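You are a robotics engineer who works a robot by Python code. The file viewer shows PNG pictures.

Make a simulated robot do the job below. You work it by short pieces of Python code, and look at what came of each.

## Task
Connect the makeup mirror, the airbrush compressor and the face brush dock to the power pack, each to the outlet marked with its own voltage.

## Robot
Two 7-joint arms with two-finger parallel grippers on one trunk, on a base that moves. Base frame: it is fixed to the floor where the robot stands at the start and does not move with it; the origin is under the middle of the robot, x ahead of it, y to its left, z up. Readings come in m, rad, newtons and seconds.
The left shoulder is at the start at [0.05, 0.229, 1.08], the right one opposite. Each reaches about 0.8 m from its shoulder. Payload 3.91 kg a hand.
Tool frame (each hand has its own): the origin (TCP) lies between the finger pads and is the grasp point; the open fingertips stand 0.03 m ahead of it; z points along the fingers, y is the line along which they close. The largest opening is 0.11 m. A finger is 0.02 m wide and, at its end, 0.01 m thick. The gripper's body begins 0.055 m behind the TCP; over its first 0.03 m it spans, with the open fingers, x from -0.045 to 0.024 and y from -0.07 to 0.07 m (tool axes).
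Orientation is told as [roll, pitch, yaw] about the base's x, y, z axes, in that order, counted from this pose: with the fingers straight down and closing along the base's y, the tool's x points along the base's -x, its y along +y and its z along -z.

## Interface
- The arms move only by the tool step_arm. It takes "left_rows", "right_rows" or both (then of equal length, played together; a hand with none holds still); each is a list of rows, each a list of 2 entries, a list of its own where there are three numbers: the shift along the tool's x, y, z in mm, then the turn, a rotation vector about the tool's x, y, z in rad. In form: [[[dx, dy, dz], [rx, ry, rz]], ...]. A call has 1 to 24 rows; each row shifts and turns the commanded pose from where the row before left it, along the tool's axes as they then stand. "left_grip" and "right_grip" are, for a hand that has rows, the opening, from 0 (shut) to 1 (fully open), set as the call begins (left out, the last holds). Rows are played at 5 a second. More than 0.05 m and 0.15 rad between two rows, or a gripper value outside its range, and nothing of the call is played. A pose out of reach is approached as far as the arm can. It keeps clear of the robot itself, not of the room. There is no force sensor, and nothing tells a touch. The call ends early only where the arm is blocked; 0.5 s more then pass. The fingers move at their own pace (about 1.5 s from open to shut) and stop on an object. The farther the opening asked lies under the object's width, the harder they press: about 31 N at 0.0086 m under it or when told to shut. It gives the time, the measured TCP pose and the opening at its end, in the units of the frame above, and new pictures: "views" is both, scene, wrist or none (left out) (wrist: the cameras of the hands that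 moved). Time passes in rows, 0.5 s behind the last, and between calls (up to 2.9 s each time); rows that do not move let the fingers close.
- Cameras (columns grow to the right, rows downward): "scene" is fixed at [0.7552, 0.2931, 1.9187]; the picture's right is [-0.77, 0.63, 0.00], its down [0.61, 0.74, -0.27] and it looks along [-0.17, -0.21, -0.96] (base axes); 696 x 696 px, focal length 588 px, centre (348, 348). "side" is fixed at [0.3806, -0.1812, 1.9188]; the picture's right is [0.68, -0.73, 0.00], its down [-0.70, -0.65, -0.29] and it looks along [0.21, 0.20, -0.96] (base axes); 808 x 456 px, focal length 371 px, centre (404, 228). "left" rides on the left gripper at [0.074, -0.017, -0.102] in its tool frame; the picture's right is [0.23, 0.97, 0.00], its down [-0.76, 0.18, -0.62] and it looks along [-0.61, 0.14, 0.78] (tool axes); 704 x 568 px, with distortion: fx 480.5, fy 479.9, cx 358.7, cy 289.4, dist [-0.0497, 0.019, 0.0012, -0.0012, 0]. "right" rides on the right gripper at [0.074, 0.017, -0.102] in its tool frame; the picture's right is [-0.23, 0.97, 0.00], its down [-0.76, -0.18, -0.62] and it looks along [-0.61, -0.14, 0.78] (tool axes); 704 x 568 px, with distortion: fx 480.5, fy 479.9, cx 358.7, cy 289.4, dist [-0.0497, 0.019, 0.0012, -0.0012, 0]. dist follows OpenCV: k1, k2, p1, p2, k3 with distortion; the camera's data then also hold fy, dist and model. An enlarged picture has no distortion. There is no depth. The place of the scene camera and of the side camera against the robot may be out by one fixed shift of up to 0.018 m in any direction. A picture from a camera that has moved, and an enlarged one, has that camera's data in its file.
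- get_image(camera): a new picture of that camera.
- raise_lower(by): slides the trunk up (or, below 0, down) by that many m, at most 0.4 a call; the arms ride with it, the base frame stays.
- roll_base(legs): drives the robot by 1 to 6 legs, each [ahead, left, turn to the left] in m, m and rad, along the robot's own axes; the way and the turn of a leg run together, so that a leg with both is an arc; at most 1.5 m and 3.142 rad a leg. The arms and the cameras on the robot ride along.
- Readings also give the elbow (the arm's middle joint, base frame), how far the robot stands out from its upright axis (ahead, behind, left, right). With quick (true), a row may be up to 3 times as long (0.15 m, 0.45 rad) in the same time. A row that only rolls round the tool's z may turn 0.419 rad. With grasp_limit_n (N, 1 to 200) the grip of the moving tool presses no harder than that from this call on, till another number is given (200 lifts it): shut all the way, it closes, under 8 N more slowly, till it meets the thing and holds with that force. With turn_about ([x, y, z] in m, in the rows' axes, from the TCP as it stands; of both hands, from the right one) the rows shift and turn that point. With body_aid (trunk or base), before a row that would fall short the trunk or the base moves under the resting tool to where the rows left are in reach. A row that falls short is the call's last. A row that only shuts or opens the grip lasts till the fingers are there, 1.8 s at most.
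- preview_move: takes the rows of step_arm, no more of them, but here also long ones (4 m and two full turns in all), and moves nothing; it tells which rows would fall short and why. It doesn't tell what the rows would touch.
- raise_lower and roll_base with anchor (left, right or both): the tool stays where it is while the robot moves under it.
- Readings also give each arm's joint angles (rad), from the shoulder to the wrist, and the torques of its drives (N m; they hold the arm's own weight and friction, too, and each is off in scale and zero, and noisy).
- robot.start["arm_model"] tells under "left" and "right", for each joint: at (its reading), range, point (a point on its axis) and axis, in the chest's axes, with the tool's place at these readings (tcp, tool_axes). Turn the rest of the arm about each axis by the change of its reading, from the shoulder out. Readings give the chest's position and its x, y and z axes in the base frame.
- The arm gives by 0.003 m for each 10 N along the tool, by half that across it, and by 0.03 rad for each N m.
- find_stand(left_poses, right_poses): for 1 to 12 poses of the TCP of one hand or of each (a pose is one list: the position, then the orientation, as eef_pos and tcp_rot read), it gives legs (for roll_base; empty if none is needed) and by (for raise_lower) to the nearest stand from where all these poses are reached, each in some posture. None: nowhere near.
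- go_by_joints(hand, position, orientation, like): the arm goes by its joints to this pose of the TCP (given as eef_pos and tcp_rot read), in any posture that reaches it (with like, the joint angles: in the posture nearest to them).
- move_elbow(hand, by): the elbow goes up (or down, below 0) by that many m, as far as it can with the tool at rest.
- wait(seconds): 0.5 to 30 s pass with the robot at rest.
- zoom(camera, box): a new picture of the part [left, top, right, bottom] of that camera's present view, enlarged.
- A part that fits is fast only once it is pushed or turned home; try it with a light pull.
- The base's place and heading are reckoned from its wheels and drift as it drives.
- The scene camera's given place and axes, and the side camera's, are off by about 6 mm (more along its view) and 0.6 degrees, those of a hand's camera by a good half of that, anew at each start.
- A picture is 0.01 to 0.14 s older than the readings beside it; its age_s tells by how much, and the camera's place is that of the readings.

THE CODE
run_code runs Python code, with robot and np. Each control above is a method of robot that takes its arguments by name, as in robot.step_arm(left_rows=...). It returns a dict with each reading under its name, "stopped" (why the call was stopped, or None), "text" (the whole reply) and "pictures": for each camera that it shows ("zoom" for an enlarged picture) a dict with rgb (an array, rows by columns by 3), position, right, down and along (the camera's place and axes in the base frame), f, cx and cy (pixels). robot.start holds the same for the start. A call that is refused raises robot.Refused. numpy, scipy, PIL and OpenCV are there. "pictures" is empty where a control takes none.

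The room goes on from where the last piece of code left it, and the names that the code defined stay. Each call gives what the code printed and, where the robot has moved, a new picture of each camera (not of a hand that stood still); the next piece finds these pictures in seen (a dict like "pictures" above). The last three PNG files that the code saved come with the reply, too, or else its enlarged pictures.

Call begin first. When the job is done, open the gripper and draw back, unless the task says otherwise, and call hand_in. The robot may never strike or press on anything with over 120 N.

Request:
begin()

```text
The code runs in /workdir/runs/start0.
time_s: 0.0
left_eef_pos: [0.3865, 0.1553, 1.0777]
left_tcp_rot: [0.001, -0.003, 0.0]
left_opening: 0.1101
left_joint angles: [1.929, 0.721, -1.381, 1.88, -1.169, 1.88, -1.892]
left_joint torques: [16.51, -2.0, 5.32, -2.17, -0.09, 0.05, 0.31]
left_elbow: [0.2795, 0.4184, 1.1731]
right_eef_pos: [0.3714, -0.1869, 1.1164]
right_tcp_rot: [-0.002, 0.0, 0.0]
right_opening: 0.11
right_joint angles: [1.943, 0.782, -1.267, 1.866, -1.115, 2.011, -1.911]
right_joint torques: [9.85, -0.85, 4.74, -1.83, -0.02, 0.05, 0.0]
right_elbow: [0.2692, -0.433, 1.1686]
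trunk travel left (down, up): [-0.3, 0.203]
robot x, y, heading: [0.0054, -0.0034, -0.001]
stands out: [0.431, 0.295, 0.482, 0.501]
chest position: [-0.0005, -0.0004, 1.0814]
chest axes: [[1.0, 0.0, 0.0], [0.0, 1.0, 0.0], [0.0, 0.0, 1.0]]
at 0 s; pictures: scene, right, left, side
```

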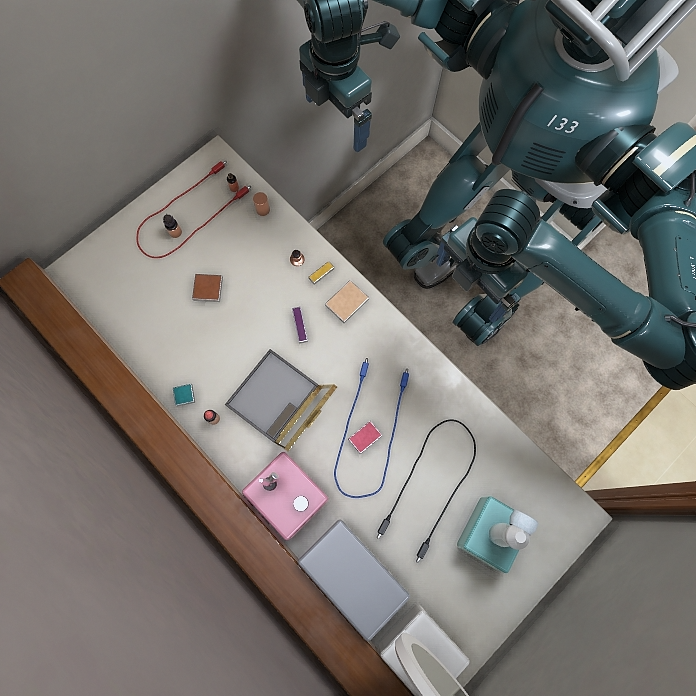

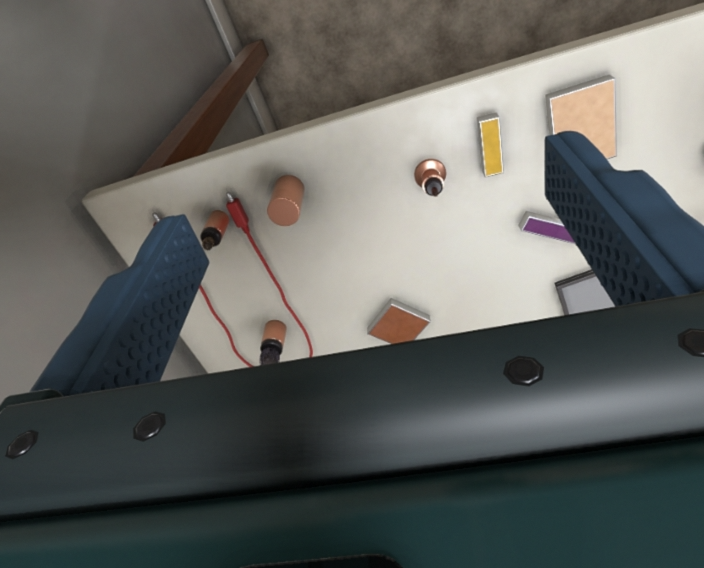

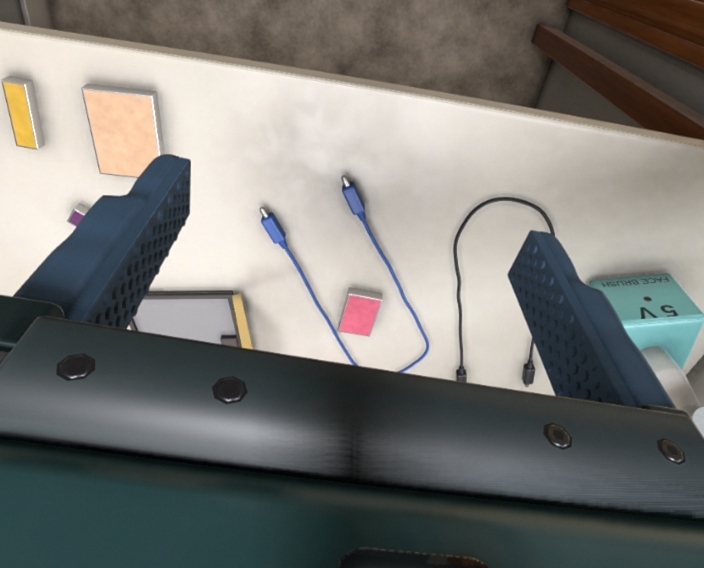

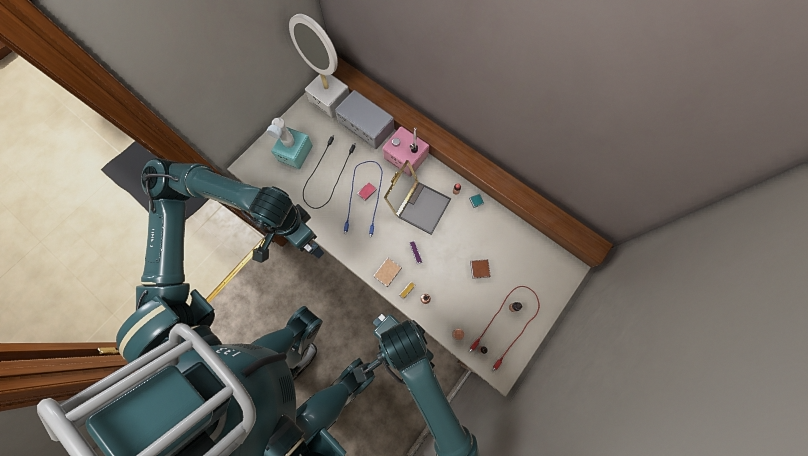

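```python
import json
print({k:(v if k not in('pictures',) else None) for k,v in robot.start.items()})
from PIL import Image
def sv(r,name):
    p=r['pictures']; k=list(p)[0]
    Image.fromarray(p[k]['rgb']).save(name); return p[k]
z=sv(robot.zoom(camera='side',box=[260,60,440,240]),'a.png')
print({k:v for k,v in z.items() if k!='rgb'}, z['rgb'].shape)
z=sv(robot.zoom(camera='scene',box=[220,330,580,690]),'b.png')
z=sv(robot.zoom(camera='scene',box=[120,130,330,340]),'c.png')
```

```text
{'stopped': None, 'text': 'time_s: 0.0\nleft_eef_pos: [0.3865, 0.1553, 1.0777]\nleft_tcp_rot: [0.001, -0.003, 0.0]\nleft_opening: 0.1101\nleft_joint angles: [1.929, 0.721, -1.381, 1.88, -1.169, 1.88, -1.892]\nleft_joint torques: [16.51, -2.0, 5.32, -2.17, -0.09, 0.05, 0.31]\nleft_elbow: [0.2795, 0.4184, 1.1731]\nright_eef_pos: [0.3714, -0.1869, 1.1164]\nright_tcp_rot: [-0.002, 0.0, 0.0]\nright_opening: 0.11\nright_joint angles: [1.943, 0.782, -1.267, 1.866, -1.115, 2.011, -1.911]\nright_joint torques: [9.85, -0.85, 4.74, -1.83, -0.02, 0.05, 0.0]\nright_elbow: [0.2692, -0.433, 1.1686]\ntrunk travel left (down, up): [-0.3, 0.203]\nrobot x, y, heading: [0.0054, -0.0034, -0.001]\nstands out: [0.431, 0.295, 0.482, 0.501]\nchest position: [-0.0005, -0.0004, 1.0814]\nchest axes: [[1.0, 0.0, 0.0], [0.0, 1.0, 0.0], [0.0, 0.0, 1.0]]', 'time_s': 0.0, 'left_eef_pos': [0.3865, 0.1553, 1.0777], 'left_tcp_rot': [0.001, -0.003, 0.0], 'left_opening': 0.1101, 'left_joint angles': [1.929, 0.721, -1.381, 1.88, -1.169, 1.88, -1.892], 'left_joint torques': [16.51, -2.0, 5.32, -2.17, -0.09, 0.05, 0.31], 'left_elbow': [0.2795, 0.4184, 1.1731], 'right_eef_pos': [0.3714, -0.1869, 1.1164], 'right_tcp_rot': [-0.002, 0.0, 0.0], 'right_opening': 0.11, 'right_joint angles': [1.943, 0.782, -1.267, 1.866, -1.115, 2.011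, -1.911], 'right_joint torques': [9.85, -0.85, 4.74, -1.83, -0.02, 0.05, 0.0], 'right_elbow': [0.2692, -0.433, 1.1686], 'trunk travel left (down, up)': [-0.3, 0.203], 'robot x, y, heading': [0.0054, -0.0034, -0.001], 'stands out': [0.431, 0.295, 0.482, 0.501], 'chest position': [-0.0005, -0.0004, 1.0814], 'chest axes': [[1.0, 0.0, 0.0], [0.0, 1.0, 0.0], [0.0, 0.0, 1.0]], 'pictures': None, 'arm_model': {'left': {'at': [1.92911, 0.72082, -1.38108, 1.8792, -1.1692, 1.87955, -1.89246], 'range': [[-1.15192, 2.96706], [-0.40143, 2.56563], [-2.56563, 2.56563], [0.03491, 2.51327], [-2.86234, 2.86234], [-2.00713, 2.00713], [-3.00197, 3.00197]], 'point': [[0.05, 0.1646, 0.0], [0.05, 0.229, 0.0], [0.1154, 0.2904, 0.0245], [0.2789, 0.4188, 0.0898], [0.3246, 0.3402, 0.1265], [0.3861, 0.1559, 0.1887], [0.3862, 0.1559, 0.1337]], 'axis': [[0.0, -1.0, 0.0], [-0.3507, 0.0, 0.9365], [-0.7036, -0.6599, -0.2635], [0.461, -0.1417, -0.876], [-0.3016, 0.9034, -0.3048], [0.9484, 0.3172, 0.0016], [-0.0018, 0.0005, 1.0]], 'slides': [False, False, False, False, False, False, False], 'tcp': [0.3865, 0.1558, -0.0013], 'tool_axes': [[-1.0, -0.0011, -0.0018], [-0.0011, 1.0, -0.0005], [0.0018, -0.0005, -1.0]]}, 'right': {'at': [1.9422, 0.78226, -1.26676, 1.86663, -1.11439, 2.00992, -1.91183], 'range': [[-1.15192, 2.96706], [-0.40143, 2.56563], [-2.56563, 2.56563], [0.03491, 2.51327], [-2.86234, 2.86234], [-2.00713, 2.00713], [-3.00197, 3.00197]], 'point': [[0.05, -0.1646, 0.0], [0.05, -0.229, 0.0], [0.1115, -0.2946, 0.0239], [0.2653, -0.434, 0.0903], [0.31, -0.3616, 0.1391], [0.3718, -0.1876, 0.2259], [0.3718, -0.1876, 0.1709]], 'axis': [[0.0, -1.0, 0.0], [0.363, 0.0, -0.9318], [0.661, -0.7049, 0.2575], [-0.543, -0.2124, 0.8124], [0.3028, 0.8529, 0.4253], [-0.9424, 0.3346, 0.0], [0.0, 0.0002, -1.0]], 'slides':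 [False, False, False, False, False, False, False], 'tcp': [0.3718, -0.1876, 0.0359], 'tool_axes': [[-1.0, 0.0002, 0.0], [0.0002, 1.0, 0.0002], [0.0, 0.0002, -1.0]]}}}
{'position': array([ 0.3806, -0.1812,  1.9188]), 'right': array([ 0.6793, -0.7339,  0.    ]), 'down': array([-0.7023, -0.65  , -0.2902]), 'along': array([ 0.213 ,  0.1971, -0.957 ]), 'f': 939.1, 'cx': 540.8, 'cy': 425.6, 'age_s': 0.107} (456, 808, 3)
at 0 s; pictures: a.png, b.png, c.png
```

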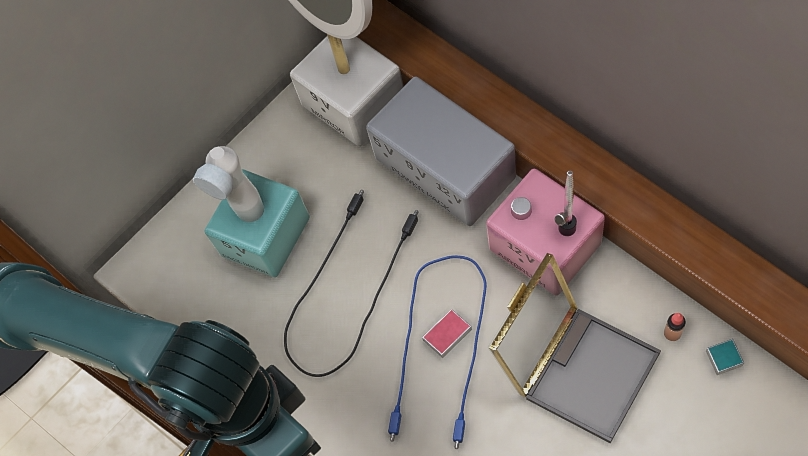

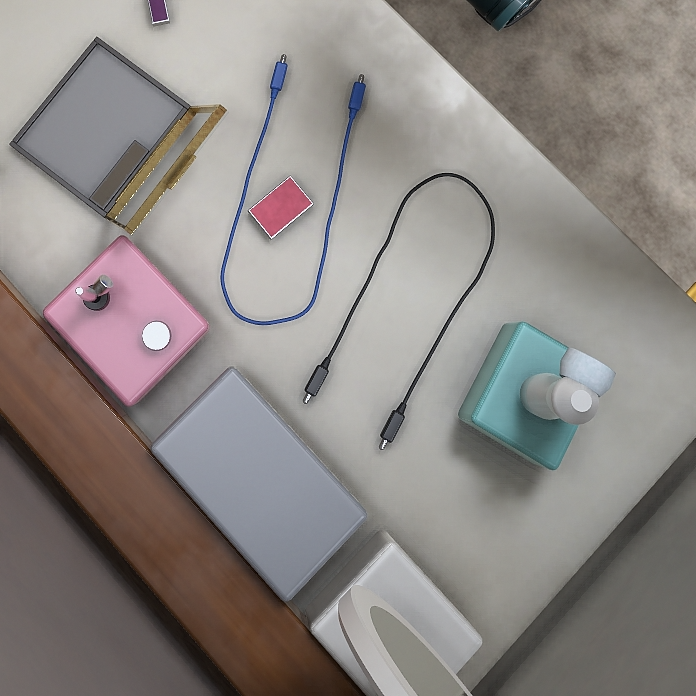

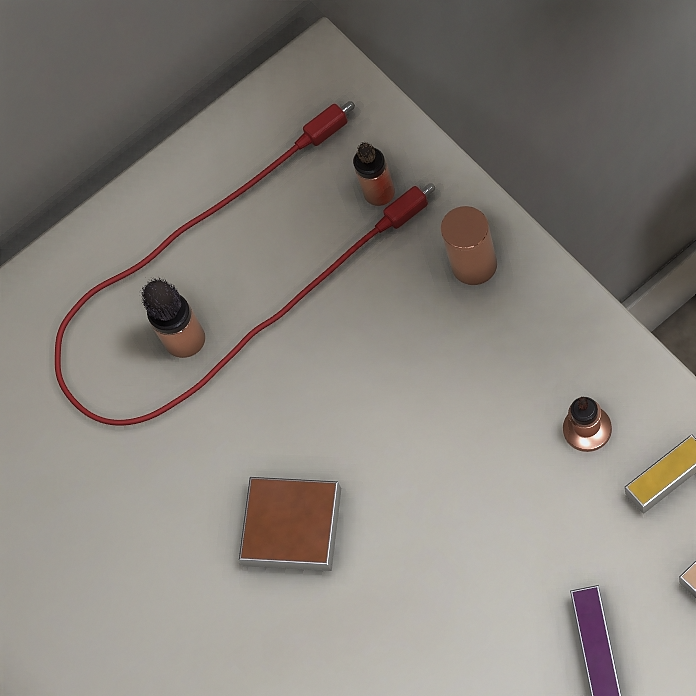

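```python
import cv2
from scipy.spatial.transform import Rotation as Rot
S=robot.start['pictures']
for k in S: print(k,{a:b for a,b in S[k].items() if a!='rgb'})
def ray(p,u,v):
    if p.get('dist') is not None:
        K=np.array([[p['f'],0,p['cx']],[0,p.get('fy',p['f']),p['cy']],[0,0,1]])
        x,y=cv2.undistortPoints(np.array([[[u,v]]],float),K,np.array(p['dist'],float))[0,0]
    else:
        x=(u-p['cx'])/p['f'];y=(v-p['cy'])/p['f']
    d=np.array(p['along'])+x*np.array(p['right'])+y*np.array(p['down'])
    return np.array(p['position'],float),d/np.linalg.norm(d)
def proj(p,X):
    d=np.array(X,float)-np.array(p['position'])
    c=np.array([d@p['right'],d@p['down'],d@p['along']])
    if p.get('dist') is not None:
        K=np.array([[p['f'],0,p['cx']],[0,p.get('fy',p['f']),p['cy']],[0,0,1]])
        return cv2.projectPoints(c[None],np.zeros(3),np.zeros(3),K,np.array(p['dist'],float))[0][0,0]
    return np.array([p['cx']+p['f']*c[0]/c[2],p['cy']+p['f']*c[1]/c[2]])
def onz(p,u,v,z):
    o,d=ray(p,u,v); return o+d*(z-o[2])/d[2]
def tri(*obs):
    A=np.zeros((3,3));b=np.zeros(3);R=[]
    for p,u,v in obs:
        o,d=ray(p,u,v);M=np.eye(3)-np.outer(d,d);A+=M;b+=M@o;R.append((o,M))
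    X=np.linalg.solve(A,b)
    return X,[round(float(np.linalg.norm(M@(X-o))),4) for o,M in R]
np.set_printoptions(precision=4,suppress=True)
z1=sv(robot.zoom(camera='side',box=[300,80,400,150]),'a.png')
z2=sv(robot.zoom(camera='side',box=[345,115,445,185]),'b.png')
z3=sv(robot.zoom(camera='side',box=[255,115,355,185]),'c.png')
sc,sd,L,Rr=S['scene'],S['side'],S['left'],S['right']
print('blue tip1',tri((sc,366,358),(sd,371,237),(L,263,208)))
print('blue tip2',tri((sc,407,368),(sd,346,234),(L,345,176)))
print('corner',tri((sc,219,135),(sd,506,396),(Rr,83,197)))
print('corner',tri((sc,611,518),(sd,226,168)))
```

```text
scene {'position': array([0.7552, 0.2931, 1.9187]), 'right': array([-0.773 ,  0.6344,  0.    ]), 'down': array([ 0.611 ,  0.7445, -0.269 ]), 'along': array([-0.1706, -0.2079, -0.9631]), 'f': 588.1, 'cx': 348.0, 'cy': 348.0, 'age_s': 0.067}
right {'position': array([ 0.2981, -0.1713,  1.2174]), 'right': array([2.284e-01, 9.736e-01, 3.000e-04]), 'down': array([ 0.7617, -0.1788,  0.6229]), 'along': array([ 0.6064, -0.1421, -0.7824]), 'f': 480.5, 'cx': 358.7, 'cy': 289.4, 'fy': 479.9, 'dist': array([-0.0497,  0.019 ,  0.0012, -0.0012,  0.    ]), 'model': 'radial', 'age_s': 0.023}
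left {'position': array([0.3119, 0.1379, 1.178 ]), 'right': array([-2.283e-01,  9.736e-01, -9.000e-04]), 'down': array([0.761 , 0.179 , 0.6236]), 'along': array([ 0.6073,  0.1417, -0.7817]), 'f': 480.5, 'cx': 358.7, 'cy': 289.4, 'fy': 479.9, 'dist': array([-0.0497,  0.019 ,  0.0012, -0.0012,  0.    ]), 'model': 'radial', 'age_s': 0.039}
side {'position': array([ 0.3806, -0.1812,  1.9188]), 'right': array([ 0.6793, -0.7339,  0.    ]), 'down': array([-0.7023, -0.65  , -0.2902]), 'along': array([ 0.213 ,  0.1971, -0.957 ]), 'f': 370.7, 'cx': 404.0, 'cy': 228.0, 'age_s': 0.107}
blue tip1 (array([0.5387, 0.099 , 0.8005]), [0.0099, 0.0059, 0.005])
blue tip2 (array([0.4909, 0.1638, 0.803 ]), [0.008, 0.0044, 0.0049])
corner (array([ 0.4621, -0.501 ,  0.7835]), [0.0123, 0.0082, 0.0089])
corner (array([0.3872, 0.6077, 0.8128]), [0.0082, 0.0082])
at 0 s; pictures: a.png, b.png, c.png
```

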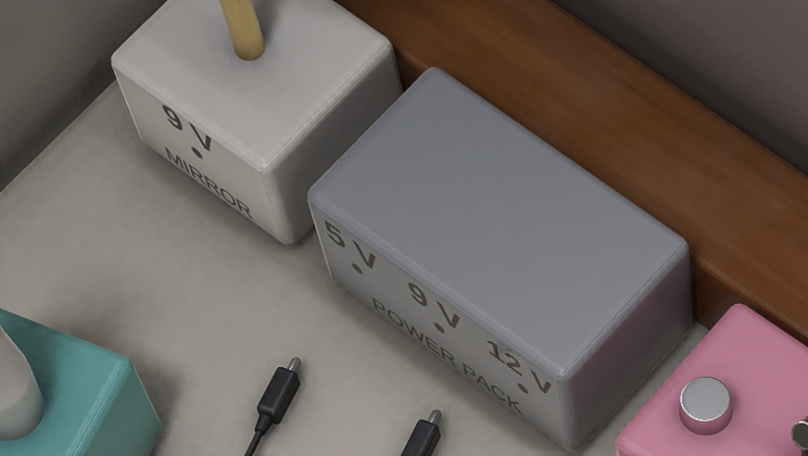

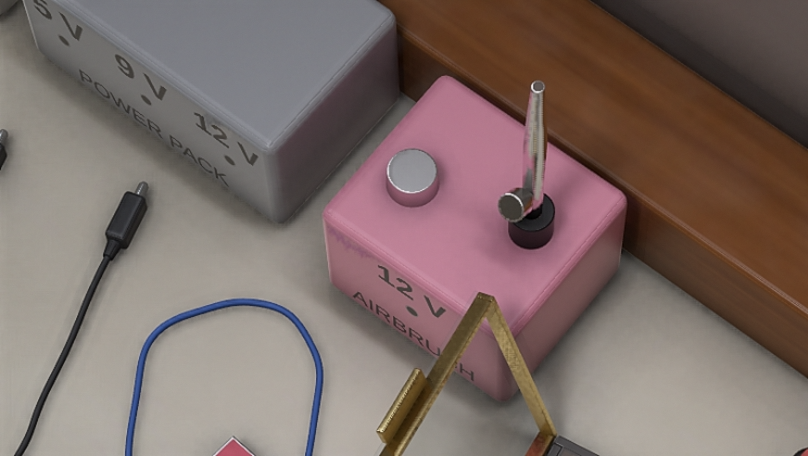

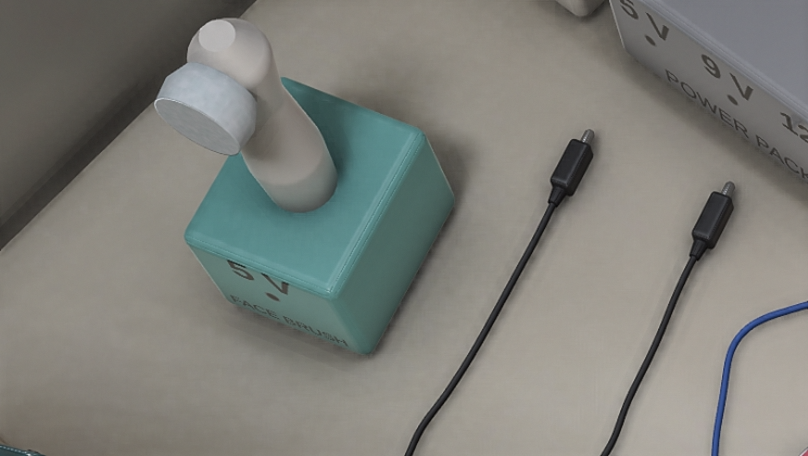

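```python
def ortho(p,x0,x1,y0,y1,z,res=0.001,grid=0.05):
    # image up = +x, left = +y
    xs=np.arange(x1,x0,-res); ys=np.arange(y1,y0,-res)
    Y,X=np.meshgrid(ys,xs)
    P=np.stack([X,Y,np.full_like(X,z)],-1)-np.array(p['position'])
    c=np.stack([P@p['right'],P@p['down'],P@p['along']],-1)
    a=c[...,0]/c[...,2];b=c[...,1]/c[...,2]
    if p.get('dist') is not None:
        k1,k2,p1,p2,k3=p['dist'];r2=a*a+b*b;rad=1+k1*r2+k2*r2*r2
        a,b=a*rad+2*p1*a*b+p2*(r2+2*a*a),b*rad+p1*(r2+2*b*b)+2*p2*a*b
    u=p['cx']+p['f']*a;v=p['cy']+p.get('fy',p['f'])*b
    u[c[...,2]<0]=-1
    im=cv2.remap(p['rgb'],u.astype(np.float32),v.astype(np.float32),cv2.INTER_CUBIC).copy()
    if grid:
        for g in np.arange(np.ceil(x0/grid)*grid,x1,grid):
            r=int(round((x1-g)/res));ov=im.copy();cv2.line(ov,(0,r),(im.shape[1],r),(255,255,0),1);im=cv2.addWeighted(ov,.3,im,.7,0);cv2.putText(im,'%.2f'%g,(2,r-2),0,0.4,(255,255,0),1)
        for g in np.arange(np.ceil(y0/grid)*grid,y1,grid):
            r=int(round((y1-g)/res));ov=im.copy();cv2.line(ov,(r,0),(r,im.shape[0]),(255,255,0),1);im=cv2.addWeighted(ov,.3,im,.7,0);cv2.putText(im,'%.2f'%g,(r+2,12),0,0.4,(255,255,0),1)
    return im
Image.fromarray(ortho(sc,0.3,1.1,-0.6,0.7,0.80)).save('a.png')
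Image.fromarray(ortho(sd,0.3,1.1,-0.6,0.7,0.80)).save('b.png')
for n,(p,u,v) in dict(mirror=(z1,197,153),p5=(z1,357,268),p9=(z1,439,327),p12=(z1,522,388),air=(z2,412,311),dock=(z3,273,297)).items():
    print(n,onz(p,u,v,0.84))
```

```text
mirror [0.7467 0.5534 0.84  ]
p5 [0.7552 0.4434 0.84  ]
p9 [0.7594 0.3884 0.84  ]
p12 [0.7631 0.3331 0.84  ]
air [0.7645 0.2081 0.84  ]
dock [0.5267 0.4763 0.84  ]
at 0 s; pictures: a.png, b.png
```

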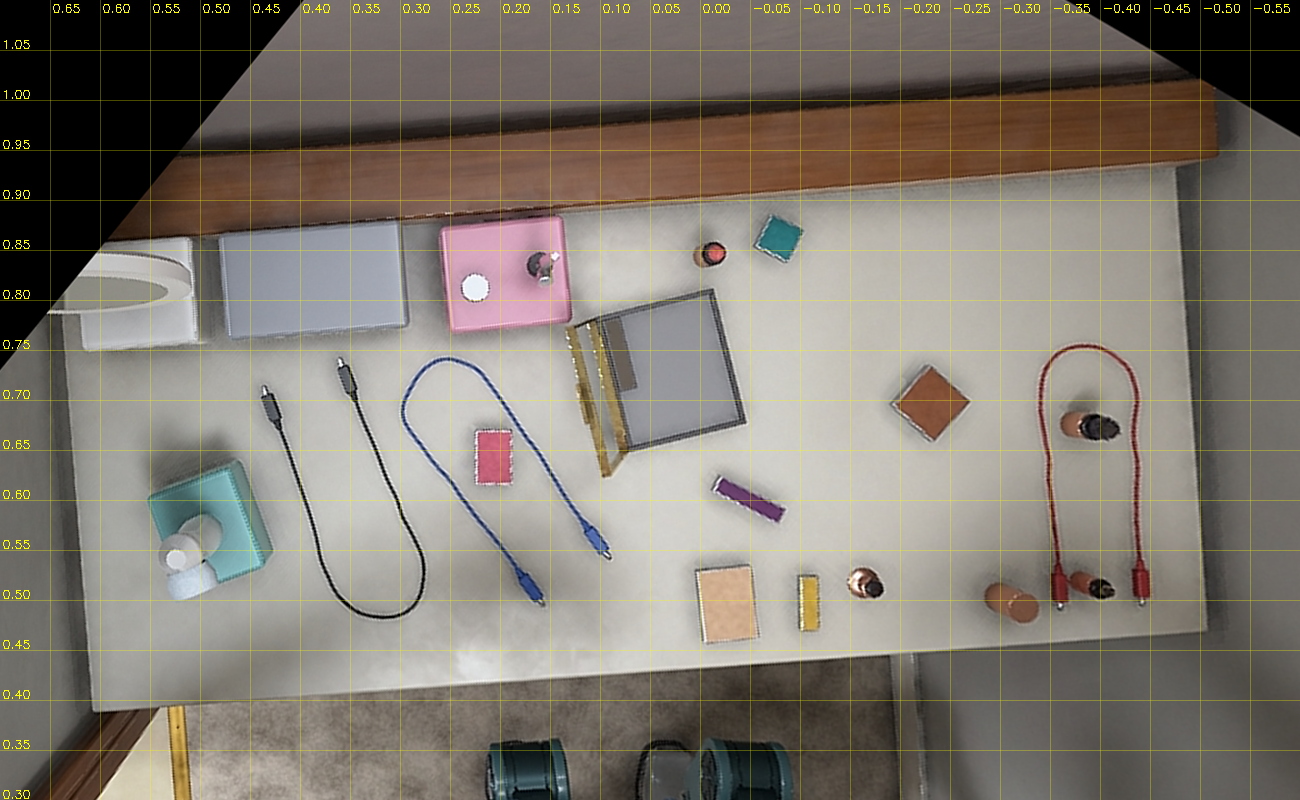

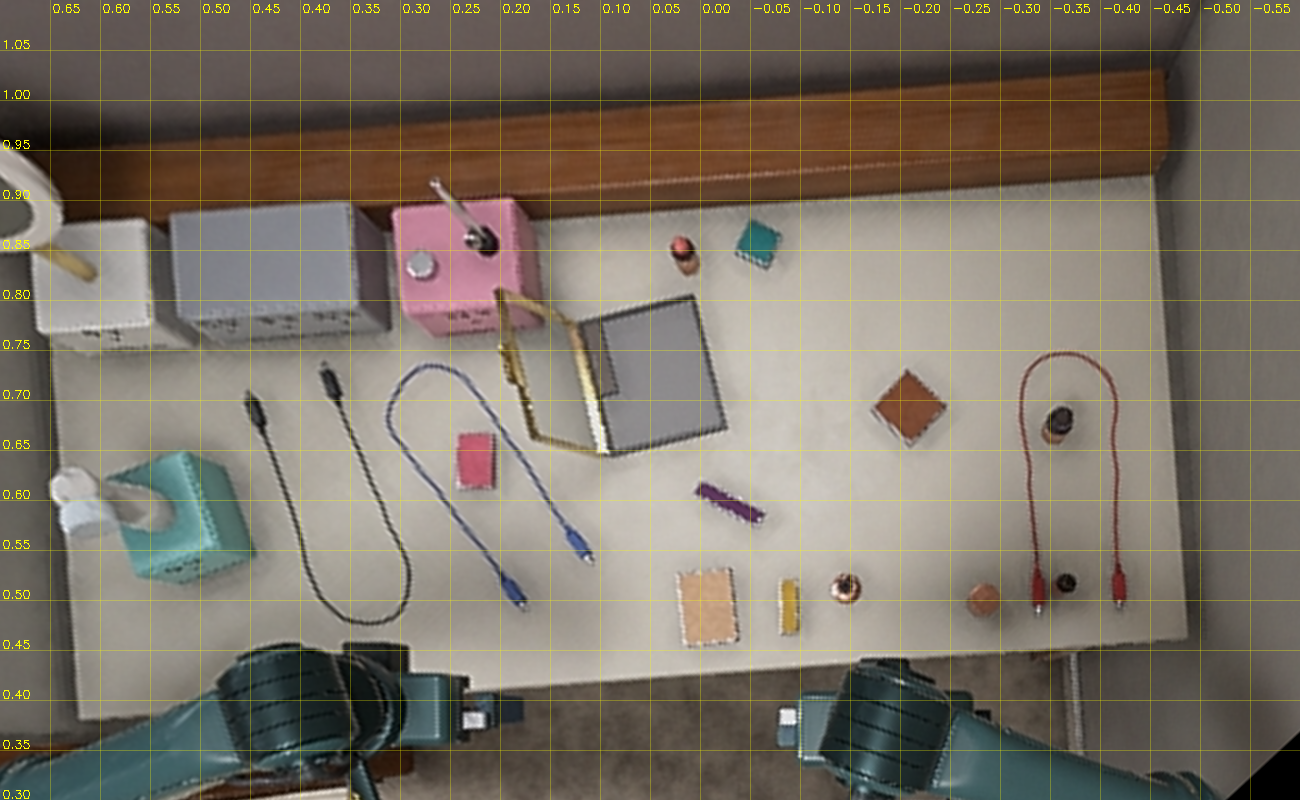

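```python
z1=sv(robot.zoom(camera='scene',box=[280,0,660,380]),'a.png')
z2=sv(robot.zoom(camera='side',box=[180,180,500,456]),'b.png')
z3=sv(robot.zoom(camera='scene',box=[280,0,440,160]),'c.png')
print(onz(sc,432,120,0.08),onz(sc,310,222,0.08),onz(sc,580,487,0.0),onz(sc,665,390,0.0))
print('wheel',tri((sc,480,322),(sd,306,320)))
print('brush top',tri((sc,520.6,537.5),(sd,276,123.5)))
print('gun top',tri((sc,261,480.5),(sd,415.5,128)))
print('lid corners',tri((sc,288,451),(sd,408,161)),tri((sc,337,386),(sd,384,197)))
print(robot.find_stand(left_poses=[[0.72,0.553,0.86,0,0,0.065],[0.735,0.208,0.86,0,0,0.065],[0.5,0.47,0.86,0,0,0.3]]))
```

```text
[-0.3536 -0.576   0.08  ] [ 0.2444 -0.5362  0.08  ] [0.1364 0.7011 0.    ] [-0.3066  0.6588  0.    ]
wheel (array([0.1827, 0.1434, 0.4573]), [0.0027, 0.0027])
brush top (array([0.5725, 0.4905, 0.9855]), [0.0053, 0.0053])
gun top (array([0.8232, 0.1775, 1.0101]), [0.0054, 0.0054])
lid corners (array([0.7672, 0.155 , 0.9204]), [0.004, 0.004]) (array([0.6336, 0.1236, 0.9319]), [0.0053, 0.0053])
{'stopped': None, 'text': 'legs: [[0.225, 0.15, 0.0]]\nby: 0.0', 'legs': [[0.225, 0.15, 0.0]], 'by': 0.0, 'pictures': {}}
at 0 s; pictures: scene, side, a.png, b.png, c.png
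```

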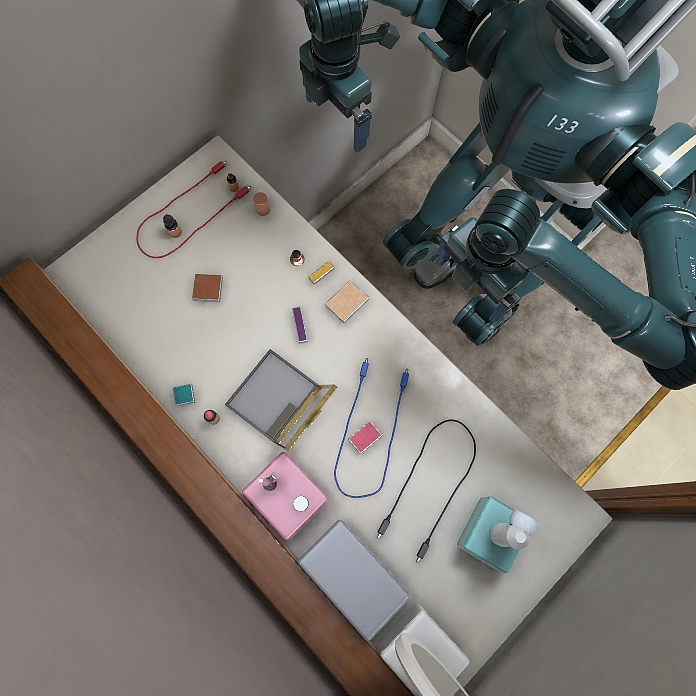

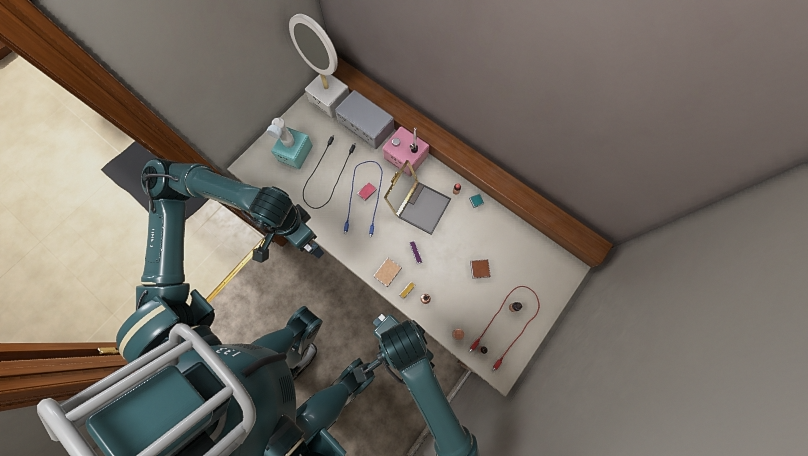

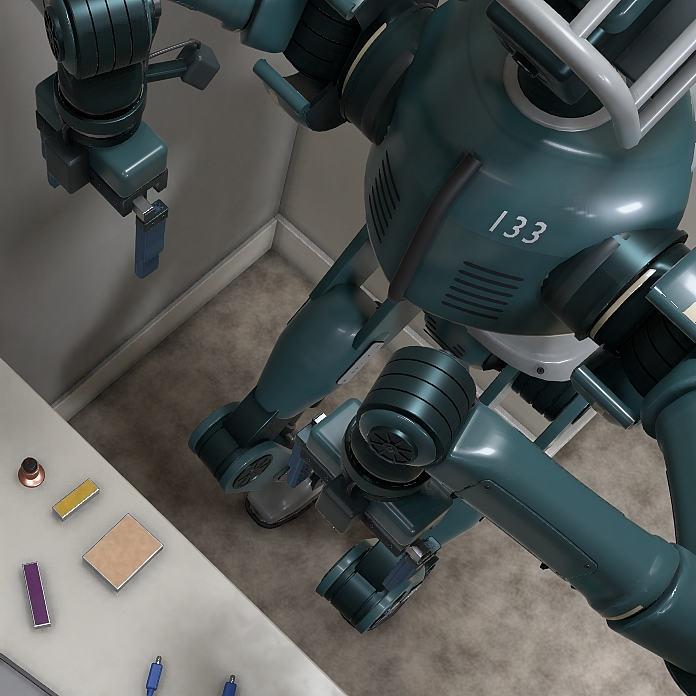

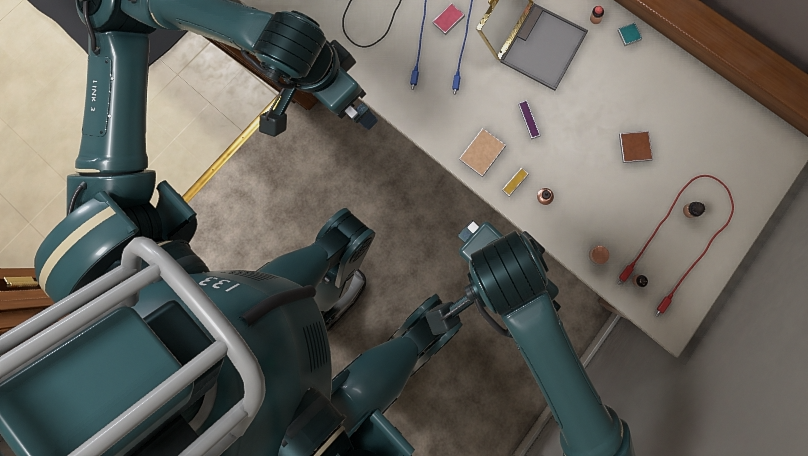

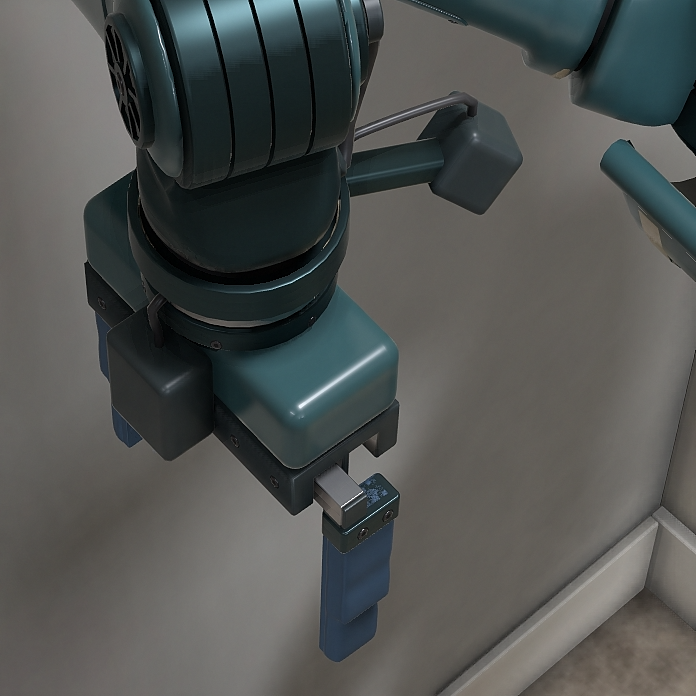

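```python
R0=np.diag([-1.,1,-1])
def Rof(rpy): return Rot.from_euler('xyz',rpy).as_matrix()@R0
def rpyof(R): return Rot.from_matrix(R@R0.T).as_euler('xyz')
last=dict(robot.start)
def upd(r):
    global last
    for k,v in r.items():
        if k not in('pictures',): last[k]=v
    if r.get('stopped'): print('STOPPED',r['stopped'])
    return r
def pose(h): return np.array(last[h+'_eef_pos']),Rof(last[h+'_tcp_rot'])
def st(h=None):
    for hh in ([h] if h else ['left','right']):
        print(hh,last[hh+'_eef_pos'],last[hh+'_tcp_rot'],'op',last[hh+'_opening'],'elb',last[hh+'_elbow'],'q',last[hh+'_joint angles'])
    print('base',last['robot x, y, heading'],'chest',last['chest position'],'out',last['stands out'],'t',last['time_s'])
r=upd(robot.raise_lower(by=0.10)); print(r['text'])
r=upd(robot.roll_base(legs=[[0.19,0.07,0.0]])); print(r['text'])
```

```text
time_s: 1.8
left_eef_pos: [0.3864, 0.1561, 1.1777]
left_tcp_rot: [0.001, -0.003, 0.0]
left_opening: 0.1101
left_joint angles: [1.93, 0.721, -1.382, 1.878, -1.169, 1.88, -1.894]
left_joint torques: [17.15, -2.24, 5.92, -2.22, 0.05, 0.14, 0.28]
left_elbow: [0.2778, 0.4188, 1.2674]
right_eef_pos: [0.3733, -0.1875, 1.2142]
right_tcp_rot: [-0.002, 0.002, 0.0]
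right_opening: 0.11
right_joint angles: [1.943, 0.782, -1.267, 1.866, -1.114, 2.009, -1.911]
right_joint torques: [10.35, -1.27, 5.07, -2.21, 0.05, 0.11, -0.04]
right_elbow: [0.2654, -0.4367, 1.2686]
trunk travel left (down, up): [-0.4, 0.103]
robot x, y, heading: [0.0054, -0.0034, -0.001]
stands out: [0.432, 0.295, 0.482, 0.502]
chest position: [0.0007, -0.0002, 1.1776]
chest axes: [[1.0, 0.0, -0.0002], [0.0, 1.0, 0.0], [0.0002, 0.0, 1.0]]
time_s: 3.9
left_eef_pos: [0.5821, 0.2274, 1.1782]
left_tcp_rot: [0.001, 0.0, -0.004]
left_opening: 0.1101
left_joint angles: [1.93, 0.719, -1.382, 1.876, -1.169, 1.88, -1.894]
left_joint torques: [16.53, -2.01, 5.48, -1.98, -0.08, 0.08, 0.3]
left_elbow: [0.4766, 0.4908, 1.2676]
right_eef_pos: [0.5662, -0.1165, 1.2153]
right_tcp_rot: [0.001, 0.0, -0.005]
right_opening: 0.11
right_joint angles: [1.944, 0.782, -1.267, 1.866, -1.114, 2.011, -1.911]
right_joint torques: [9.71, -0.88, 4.44, -1.73, -0.02, 0.07, 0.03]
right_elbow: [0.4587, -0.3623, 1.2714]
trunk travel left (down, up): [-0.399, 0.104]
robot x, y, heading: [0.1979, 0.0741, -0.001]
stands out: [0.431, 0.295, 0.482, 0.501]
chest position: [0.1955, 0.0725, 1.1782]
chest axes: [[1.0, -0.005, 0.0003], [0.005, 1.0, 0.0001], [-0.0003, -0.0001, 1.0]]
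at 4 s; pictures: scene, right, left, side
```

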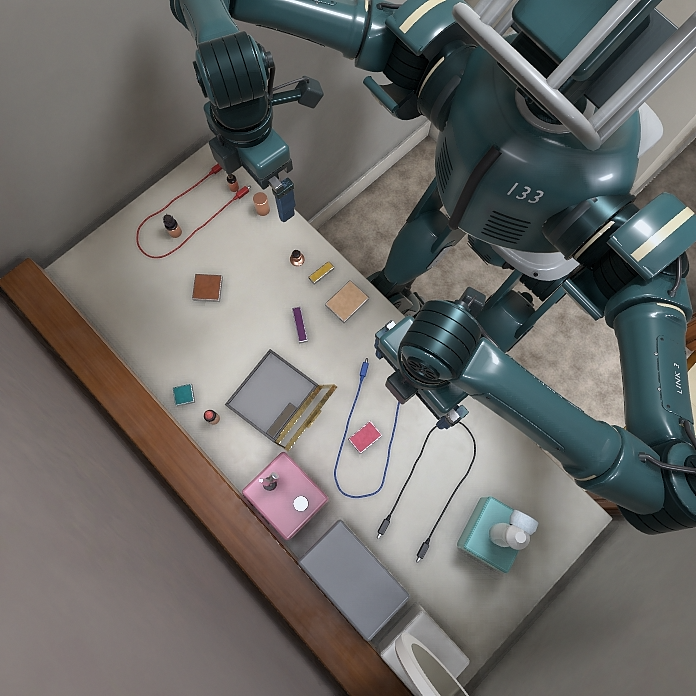

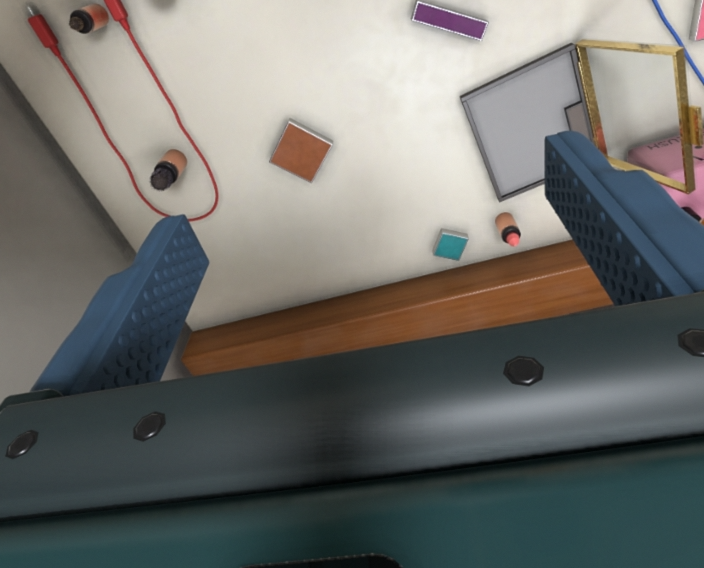

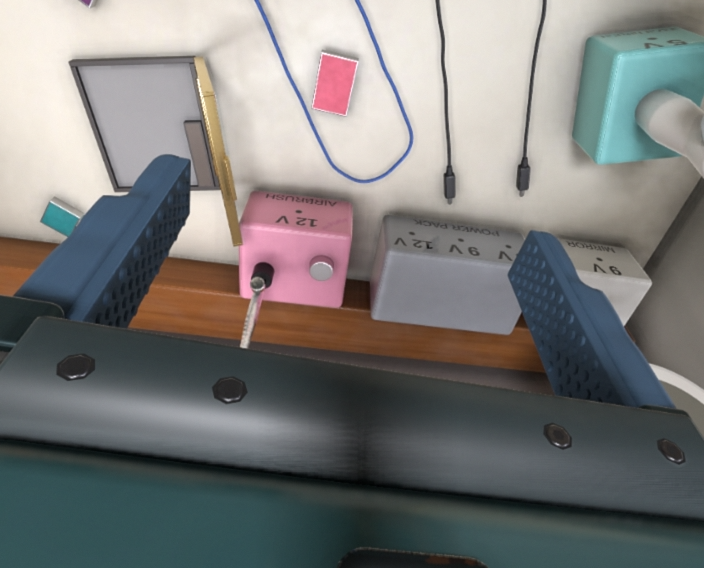

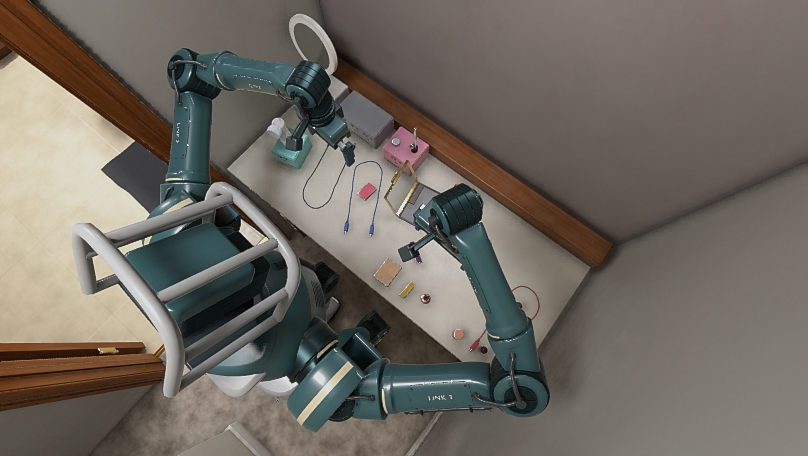

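```python
cmd={}
def sync(h): cmd[h]=pose(h)
sync('left');sync('right')
def rows_to(p0,Ra,p1,Rb,v=0.03,w=0.12):
    p1=np.array(p1,float)
    rv=Rot.from_matrix(Ra.T@Rb).as_rotvec()
    n=max(1,int(np.ceil(max(np.linalg.norm(p1-p0)/v,np.linalg.norm(rv)/w)-1e-9)))
    rows=[];R=Ra.copy()
    for i in range(n):
        d=R.T@(p1-p0)/n*1000
        rows.append([[float(x) for x in d],[float(x) for x in rv/n]])
        R=R@Rot.from_rotvec(rv/n).as_matrix()
    return rows
def apply_rows(h,rows):
    p,R=cmd[h];p=p.copy()
    for d,rv in rows:
        p=p+R@np.array(d)/1000;R=R@Rot.from_rotvec(rv).as_matrix()
    cmd[h]=(p,R)
def play(h,rows,grip=None,views=None,**kw):
    r=None
    for i in range(0,len(rows),24):
        a={h+'_rows':rows[i:i+24]}
        if grip is not None: a[h+'_grip']=float(grip)
        if views and i+24>=len(rows): a['views']=views
        a.update(kw)
        r=upd(robot.step_arm(**a))
        apply_rows(h,rows[i:i+24])
        p,R=pose(h)
        e=p-cmd[h][0];er=Rot.from_matrix(R@cmd[h][1].T).as_rotvec()
        if r.get('stopped') or np.linalg.norm(e)>0.008 or np.linalg.norm(er)>0.04:
            print('DEVIATION',e,er,r['text']); raise RuntimeError('deviation')
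    return r
def path_rows(h,wps,v=0.03,w=0.12):
    p,R=cmd[h];rows=[]
    for q,o in wps:
        Rn=R if o is None else (o if np.shape(o)==(3,3) else Rof(o))
        q=p if q is None else np.array(q,float)
        rows+=rows_to(p,R,q,Rn,v,w);p,R=q,Rn
    return rows
def go(h,p=None,o=None,v=0.03,w=0.12,grip=None,hold=0,**kw):
    rows=path_rows(h,[(p,o)],v,w)+[[[0,0,0],[0,0,0]]]*hold
    return play(h,rows,grip,**kw)
def gop(h,wps,v=0.03,w=0.12,grip=None,hold=0,**kw):
    return play(h,path_rows(h,wps,v,w)+[[[0,0,0],[0,0,0]]]*hold,grip,**kw)
def rel(h,d,**kw): return go(h,cmd[h][0]+np.array(d),None,**kw)
def err(h):
    p,R=pose(h); return (p-cmd[h][0])*1000, Rot.from_matrix(R@cmd[h][1].T).as_rotvec()
def prev(h,wps):
    r=robot.preview_move(**{h+'_rows':path_rows(h,wps,v=0.3,w=0.8)}); print(r['text']); return r
r=upd(robot.move_elbow(hand='left',by=0.10)); print(r['text'])
prev('left',[([0.64,0.39,1.0],[0,0,0.065]),([0.72,0.55,0.95],None),([0.72,0.55,0.86],None)])
```

```text
time_s: 5.2
left_eef_pos: [0.5824, 0.2275, 1.1782]
left_tcp_rot: [0.001, 0.0, -0.004]
left_opening: 0.1101
left_joint angles: [2.452, 0.663, -2.033, 1.876, -0.899, 1.522, -2.108]
left_joint torques: [13.88, -2.76, 5.08, -3.74, -0.02, 0.06, 0.29]
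left_elbow: [0.4165, 0.4769, 1.3707]
right_eef_pos: [0.5665, -0.1168, 1.2152]
right_tcp_rot: [0.001, 0.0, -0.005]
right_opening: 0.11
right_joint angles: [1.944, 0.782, -1.267, 1.866, -1.114, 2.011, -1.911]
right_joint torques: [10.28, -1.44, 4.79, -2.06, 0.03, 0.07, -0.01]
right_elbow: [0.4587, -0.3623, 1.2714]
trunk travel left (down, up): [-0.399, 0.104]
robot x, y, heading: [0.1983, 0.0742, -0.001]
stands out: [0.433, 0.295, 0.475, 0.502]
chest position: [0.1958, 0.0724, 1.1782]
chest axes: [[1.0, -0.0051, 0.0003], [0.0051, 1.0, 0.0003], [-0.0003, -0.0003, 1.0]]
every row is in reach
at 5 s; pictures: scene, side
```

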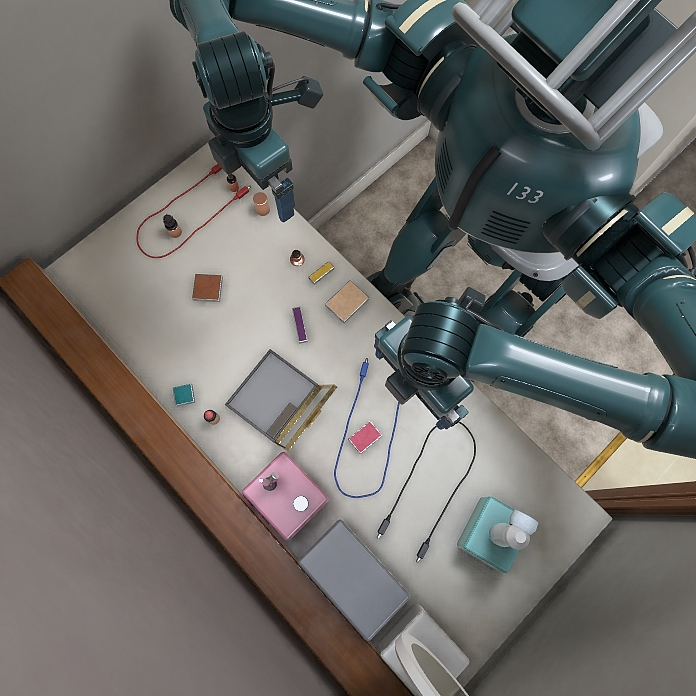

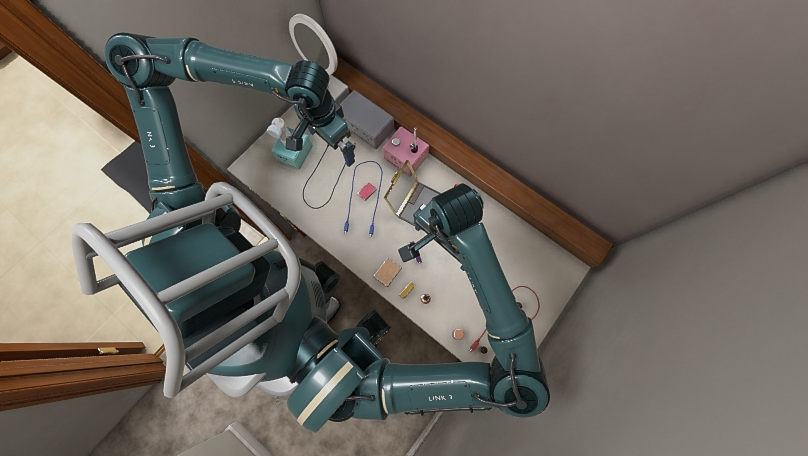

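```python
shots={}
def snap(name,h='left',box=None):
    r=robot.get_image(camera=h) if box is None else robot.zoom(camera=h,box=[int(b) for b in box])
    p=dict(list(r['pictures'].values())[0])
    p['cmd']=(cmd[h][0].copy(),cmd[h][1].copy()) if h in cmd else None
    p['meas']=pose(h) if h in cmd else None
    p['hand']=h
    shots[name]=p; return p
def show(p,fn,rot=False):
    im=p['rgb'] if isinstance(p,dict) else p
    Image.fromarray(im[::-1,::-1] if rot else im).save(fn)
go('left',[0.60,0.27,1.10],[0,0,0.065]); st('left'); print(err('left'))
snap('s0')
go('left',[0.66,0.31,1.0],[0,0,0.065],hold=2); st('left'); print(err('left'))
show(snap('s1'),'a.png')
```

```text
left [0.6006, 0.2688, 1.1017] [-0.002, 0.002, 0.061] op 0.1101 elb [0.4235, 0.5064, 1.3345] q [2.344, 0.782, -2.152, 1.963, -1.077, 1.396, -2.096]
base [0.1983, 0.0742, -0.001] chest [0.1963, 0.0722, 1.1806] out [0.451, 0.295, 0.506, 0.502] t 6.6
(array([ 0.6, -1.2,  1.7]), array([-0.0021,  0.0019, -0.004 ]))
left [0.6611, 0.3091, 0.9988] [-0.001, 0.002, 0.059] op 0.1101 elb [0.4568, 0.5125, 1.2703] q [2.03, 0.806, -2.157, 1.782, -1.304, 1.278, -2.234]
base [0.1982, 0.0742, -0.001] chest [0.1955, 0.0723, 1.1795] out [0.512, 0.295, 0.514, 0.502] t 8.2
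(array([ 1.1, -0.9, -1.2]), array([-0.0011,  0.0019, -0.006 ]))
at 8 s; pictures: scene, left, side, a.png
```

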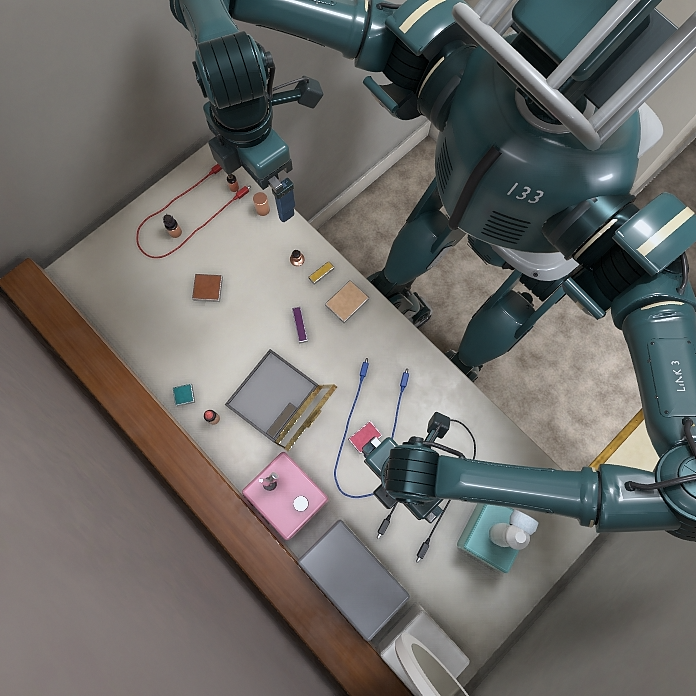

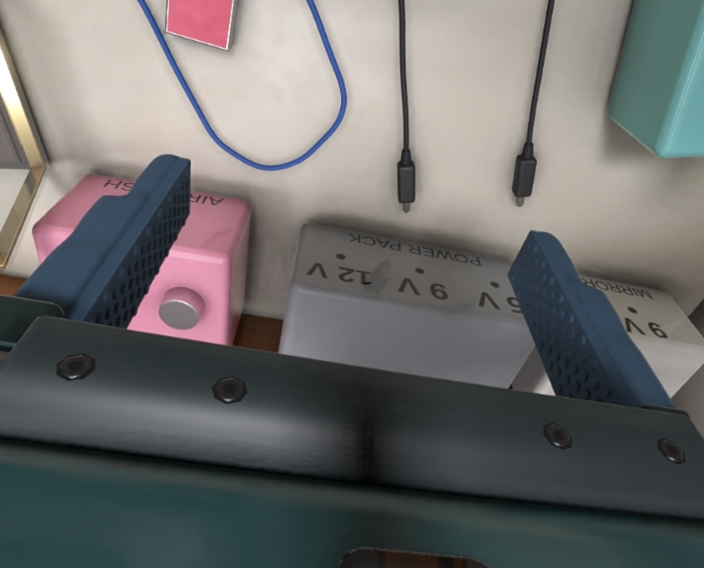

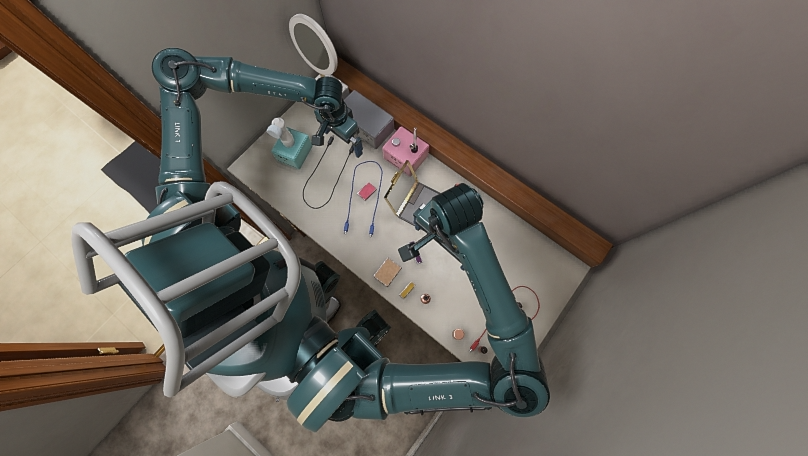

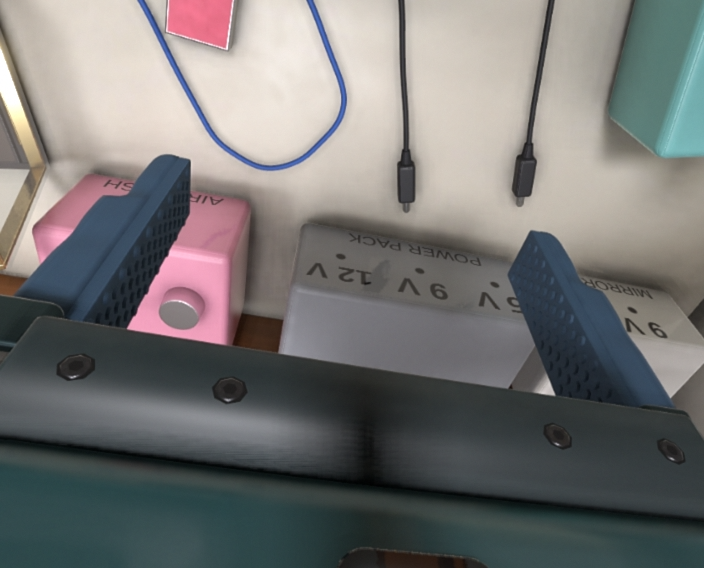

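```python
show(snap('s1a',box=[340,120,580,314]),'a.png')
show(snap('s1b',box=[350,130,467,224]),'b.png')
show(snap('s1c',box=[320,220,437,314]),'c.png')
print({k:v for k,v in shots['s1b'].items() if k!='rgb'})
```

```text
{'position': array([0.5885, 0.2879, 1.0983]), 'right': array([-0.2848,  0.9586, -0.0005]), 'down': array([0.7501, 0.2232, 0.6225]), 'along': array([ 0.5969,  0.1768, -0.7827]), 'f': 2863.0, 'cx': 51.9, 'cy': 960.2, 'age_s': 0.027, 'cmd': (array([0.66, 0.31, 1.  ]), array([[-0.9979, -0.065 , -0.    ],
       [-0.065 ,  0.9979,  0.    ],
       [-0.    , -0.    , -1.    ]])), 'meas': (array([0.6611, 0.3091, 0.9988]), array([[-0.9983, -0.059 , -0.0019],
       [-0.059 ,  0.9983, -0.0011],
       [ 0.002 , -0.001 , -1.    ]])), 'hand': 'left'}
at 8 s; pictures: a.png, b.png, c.png
```

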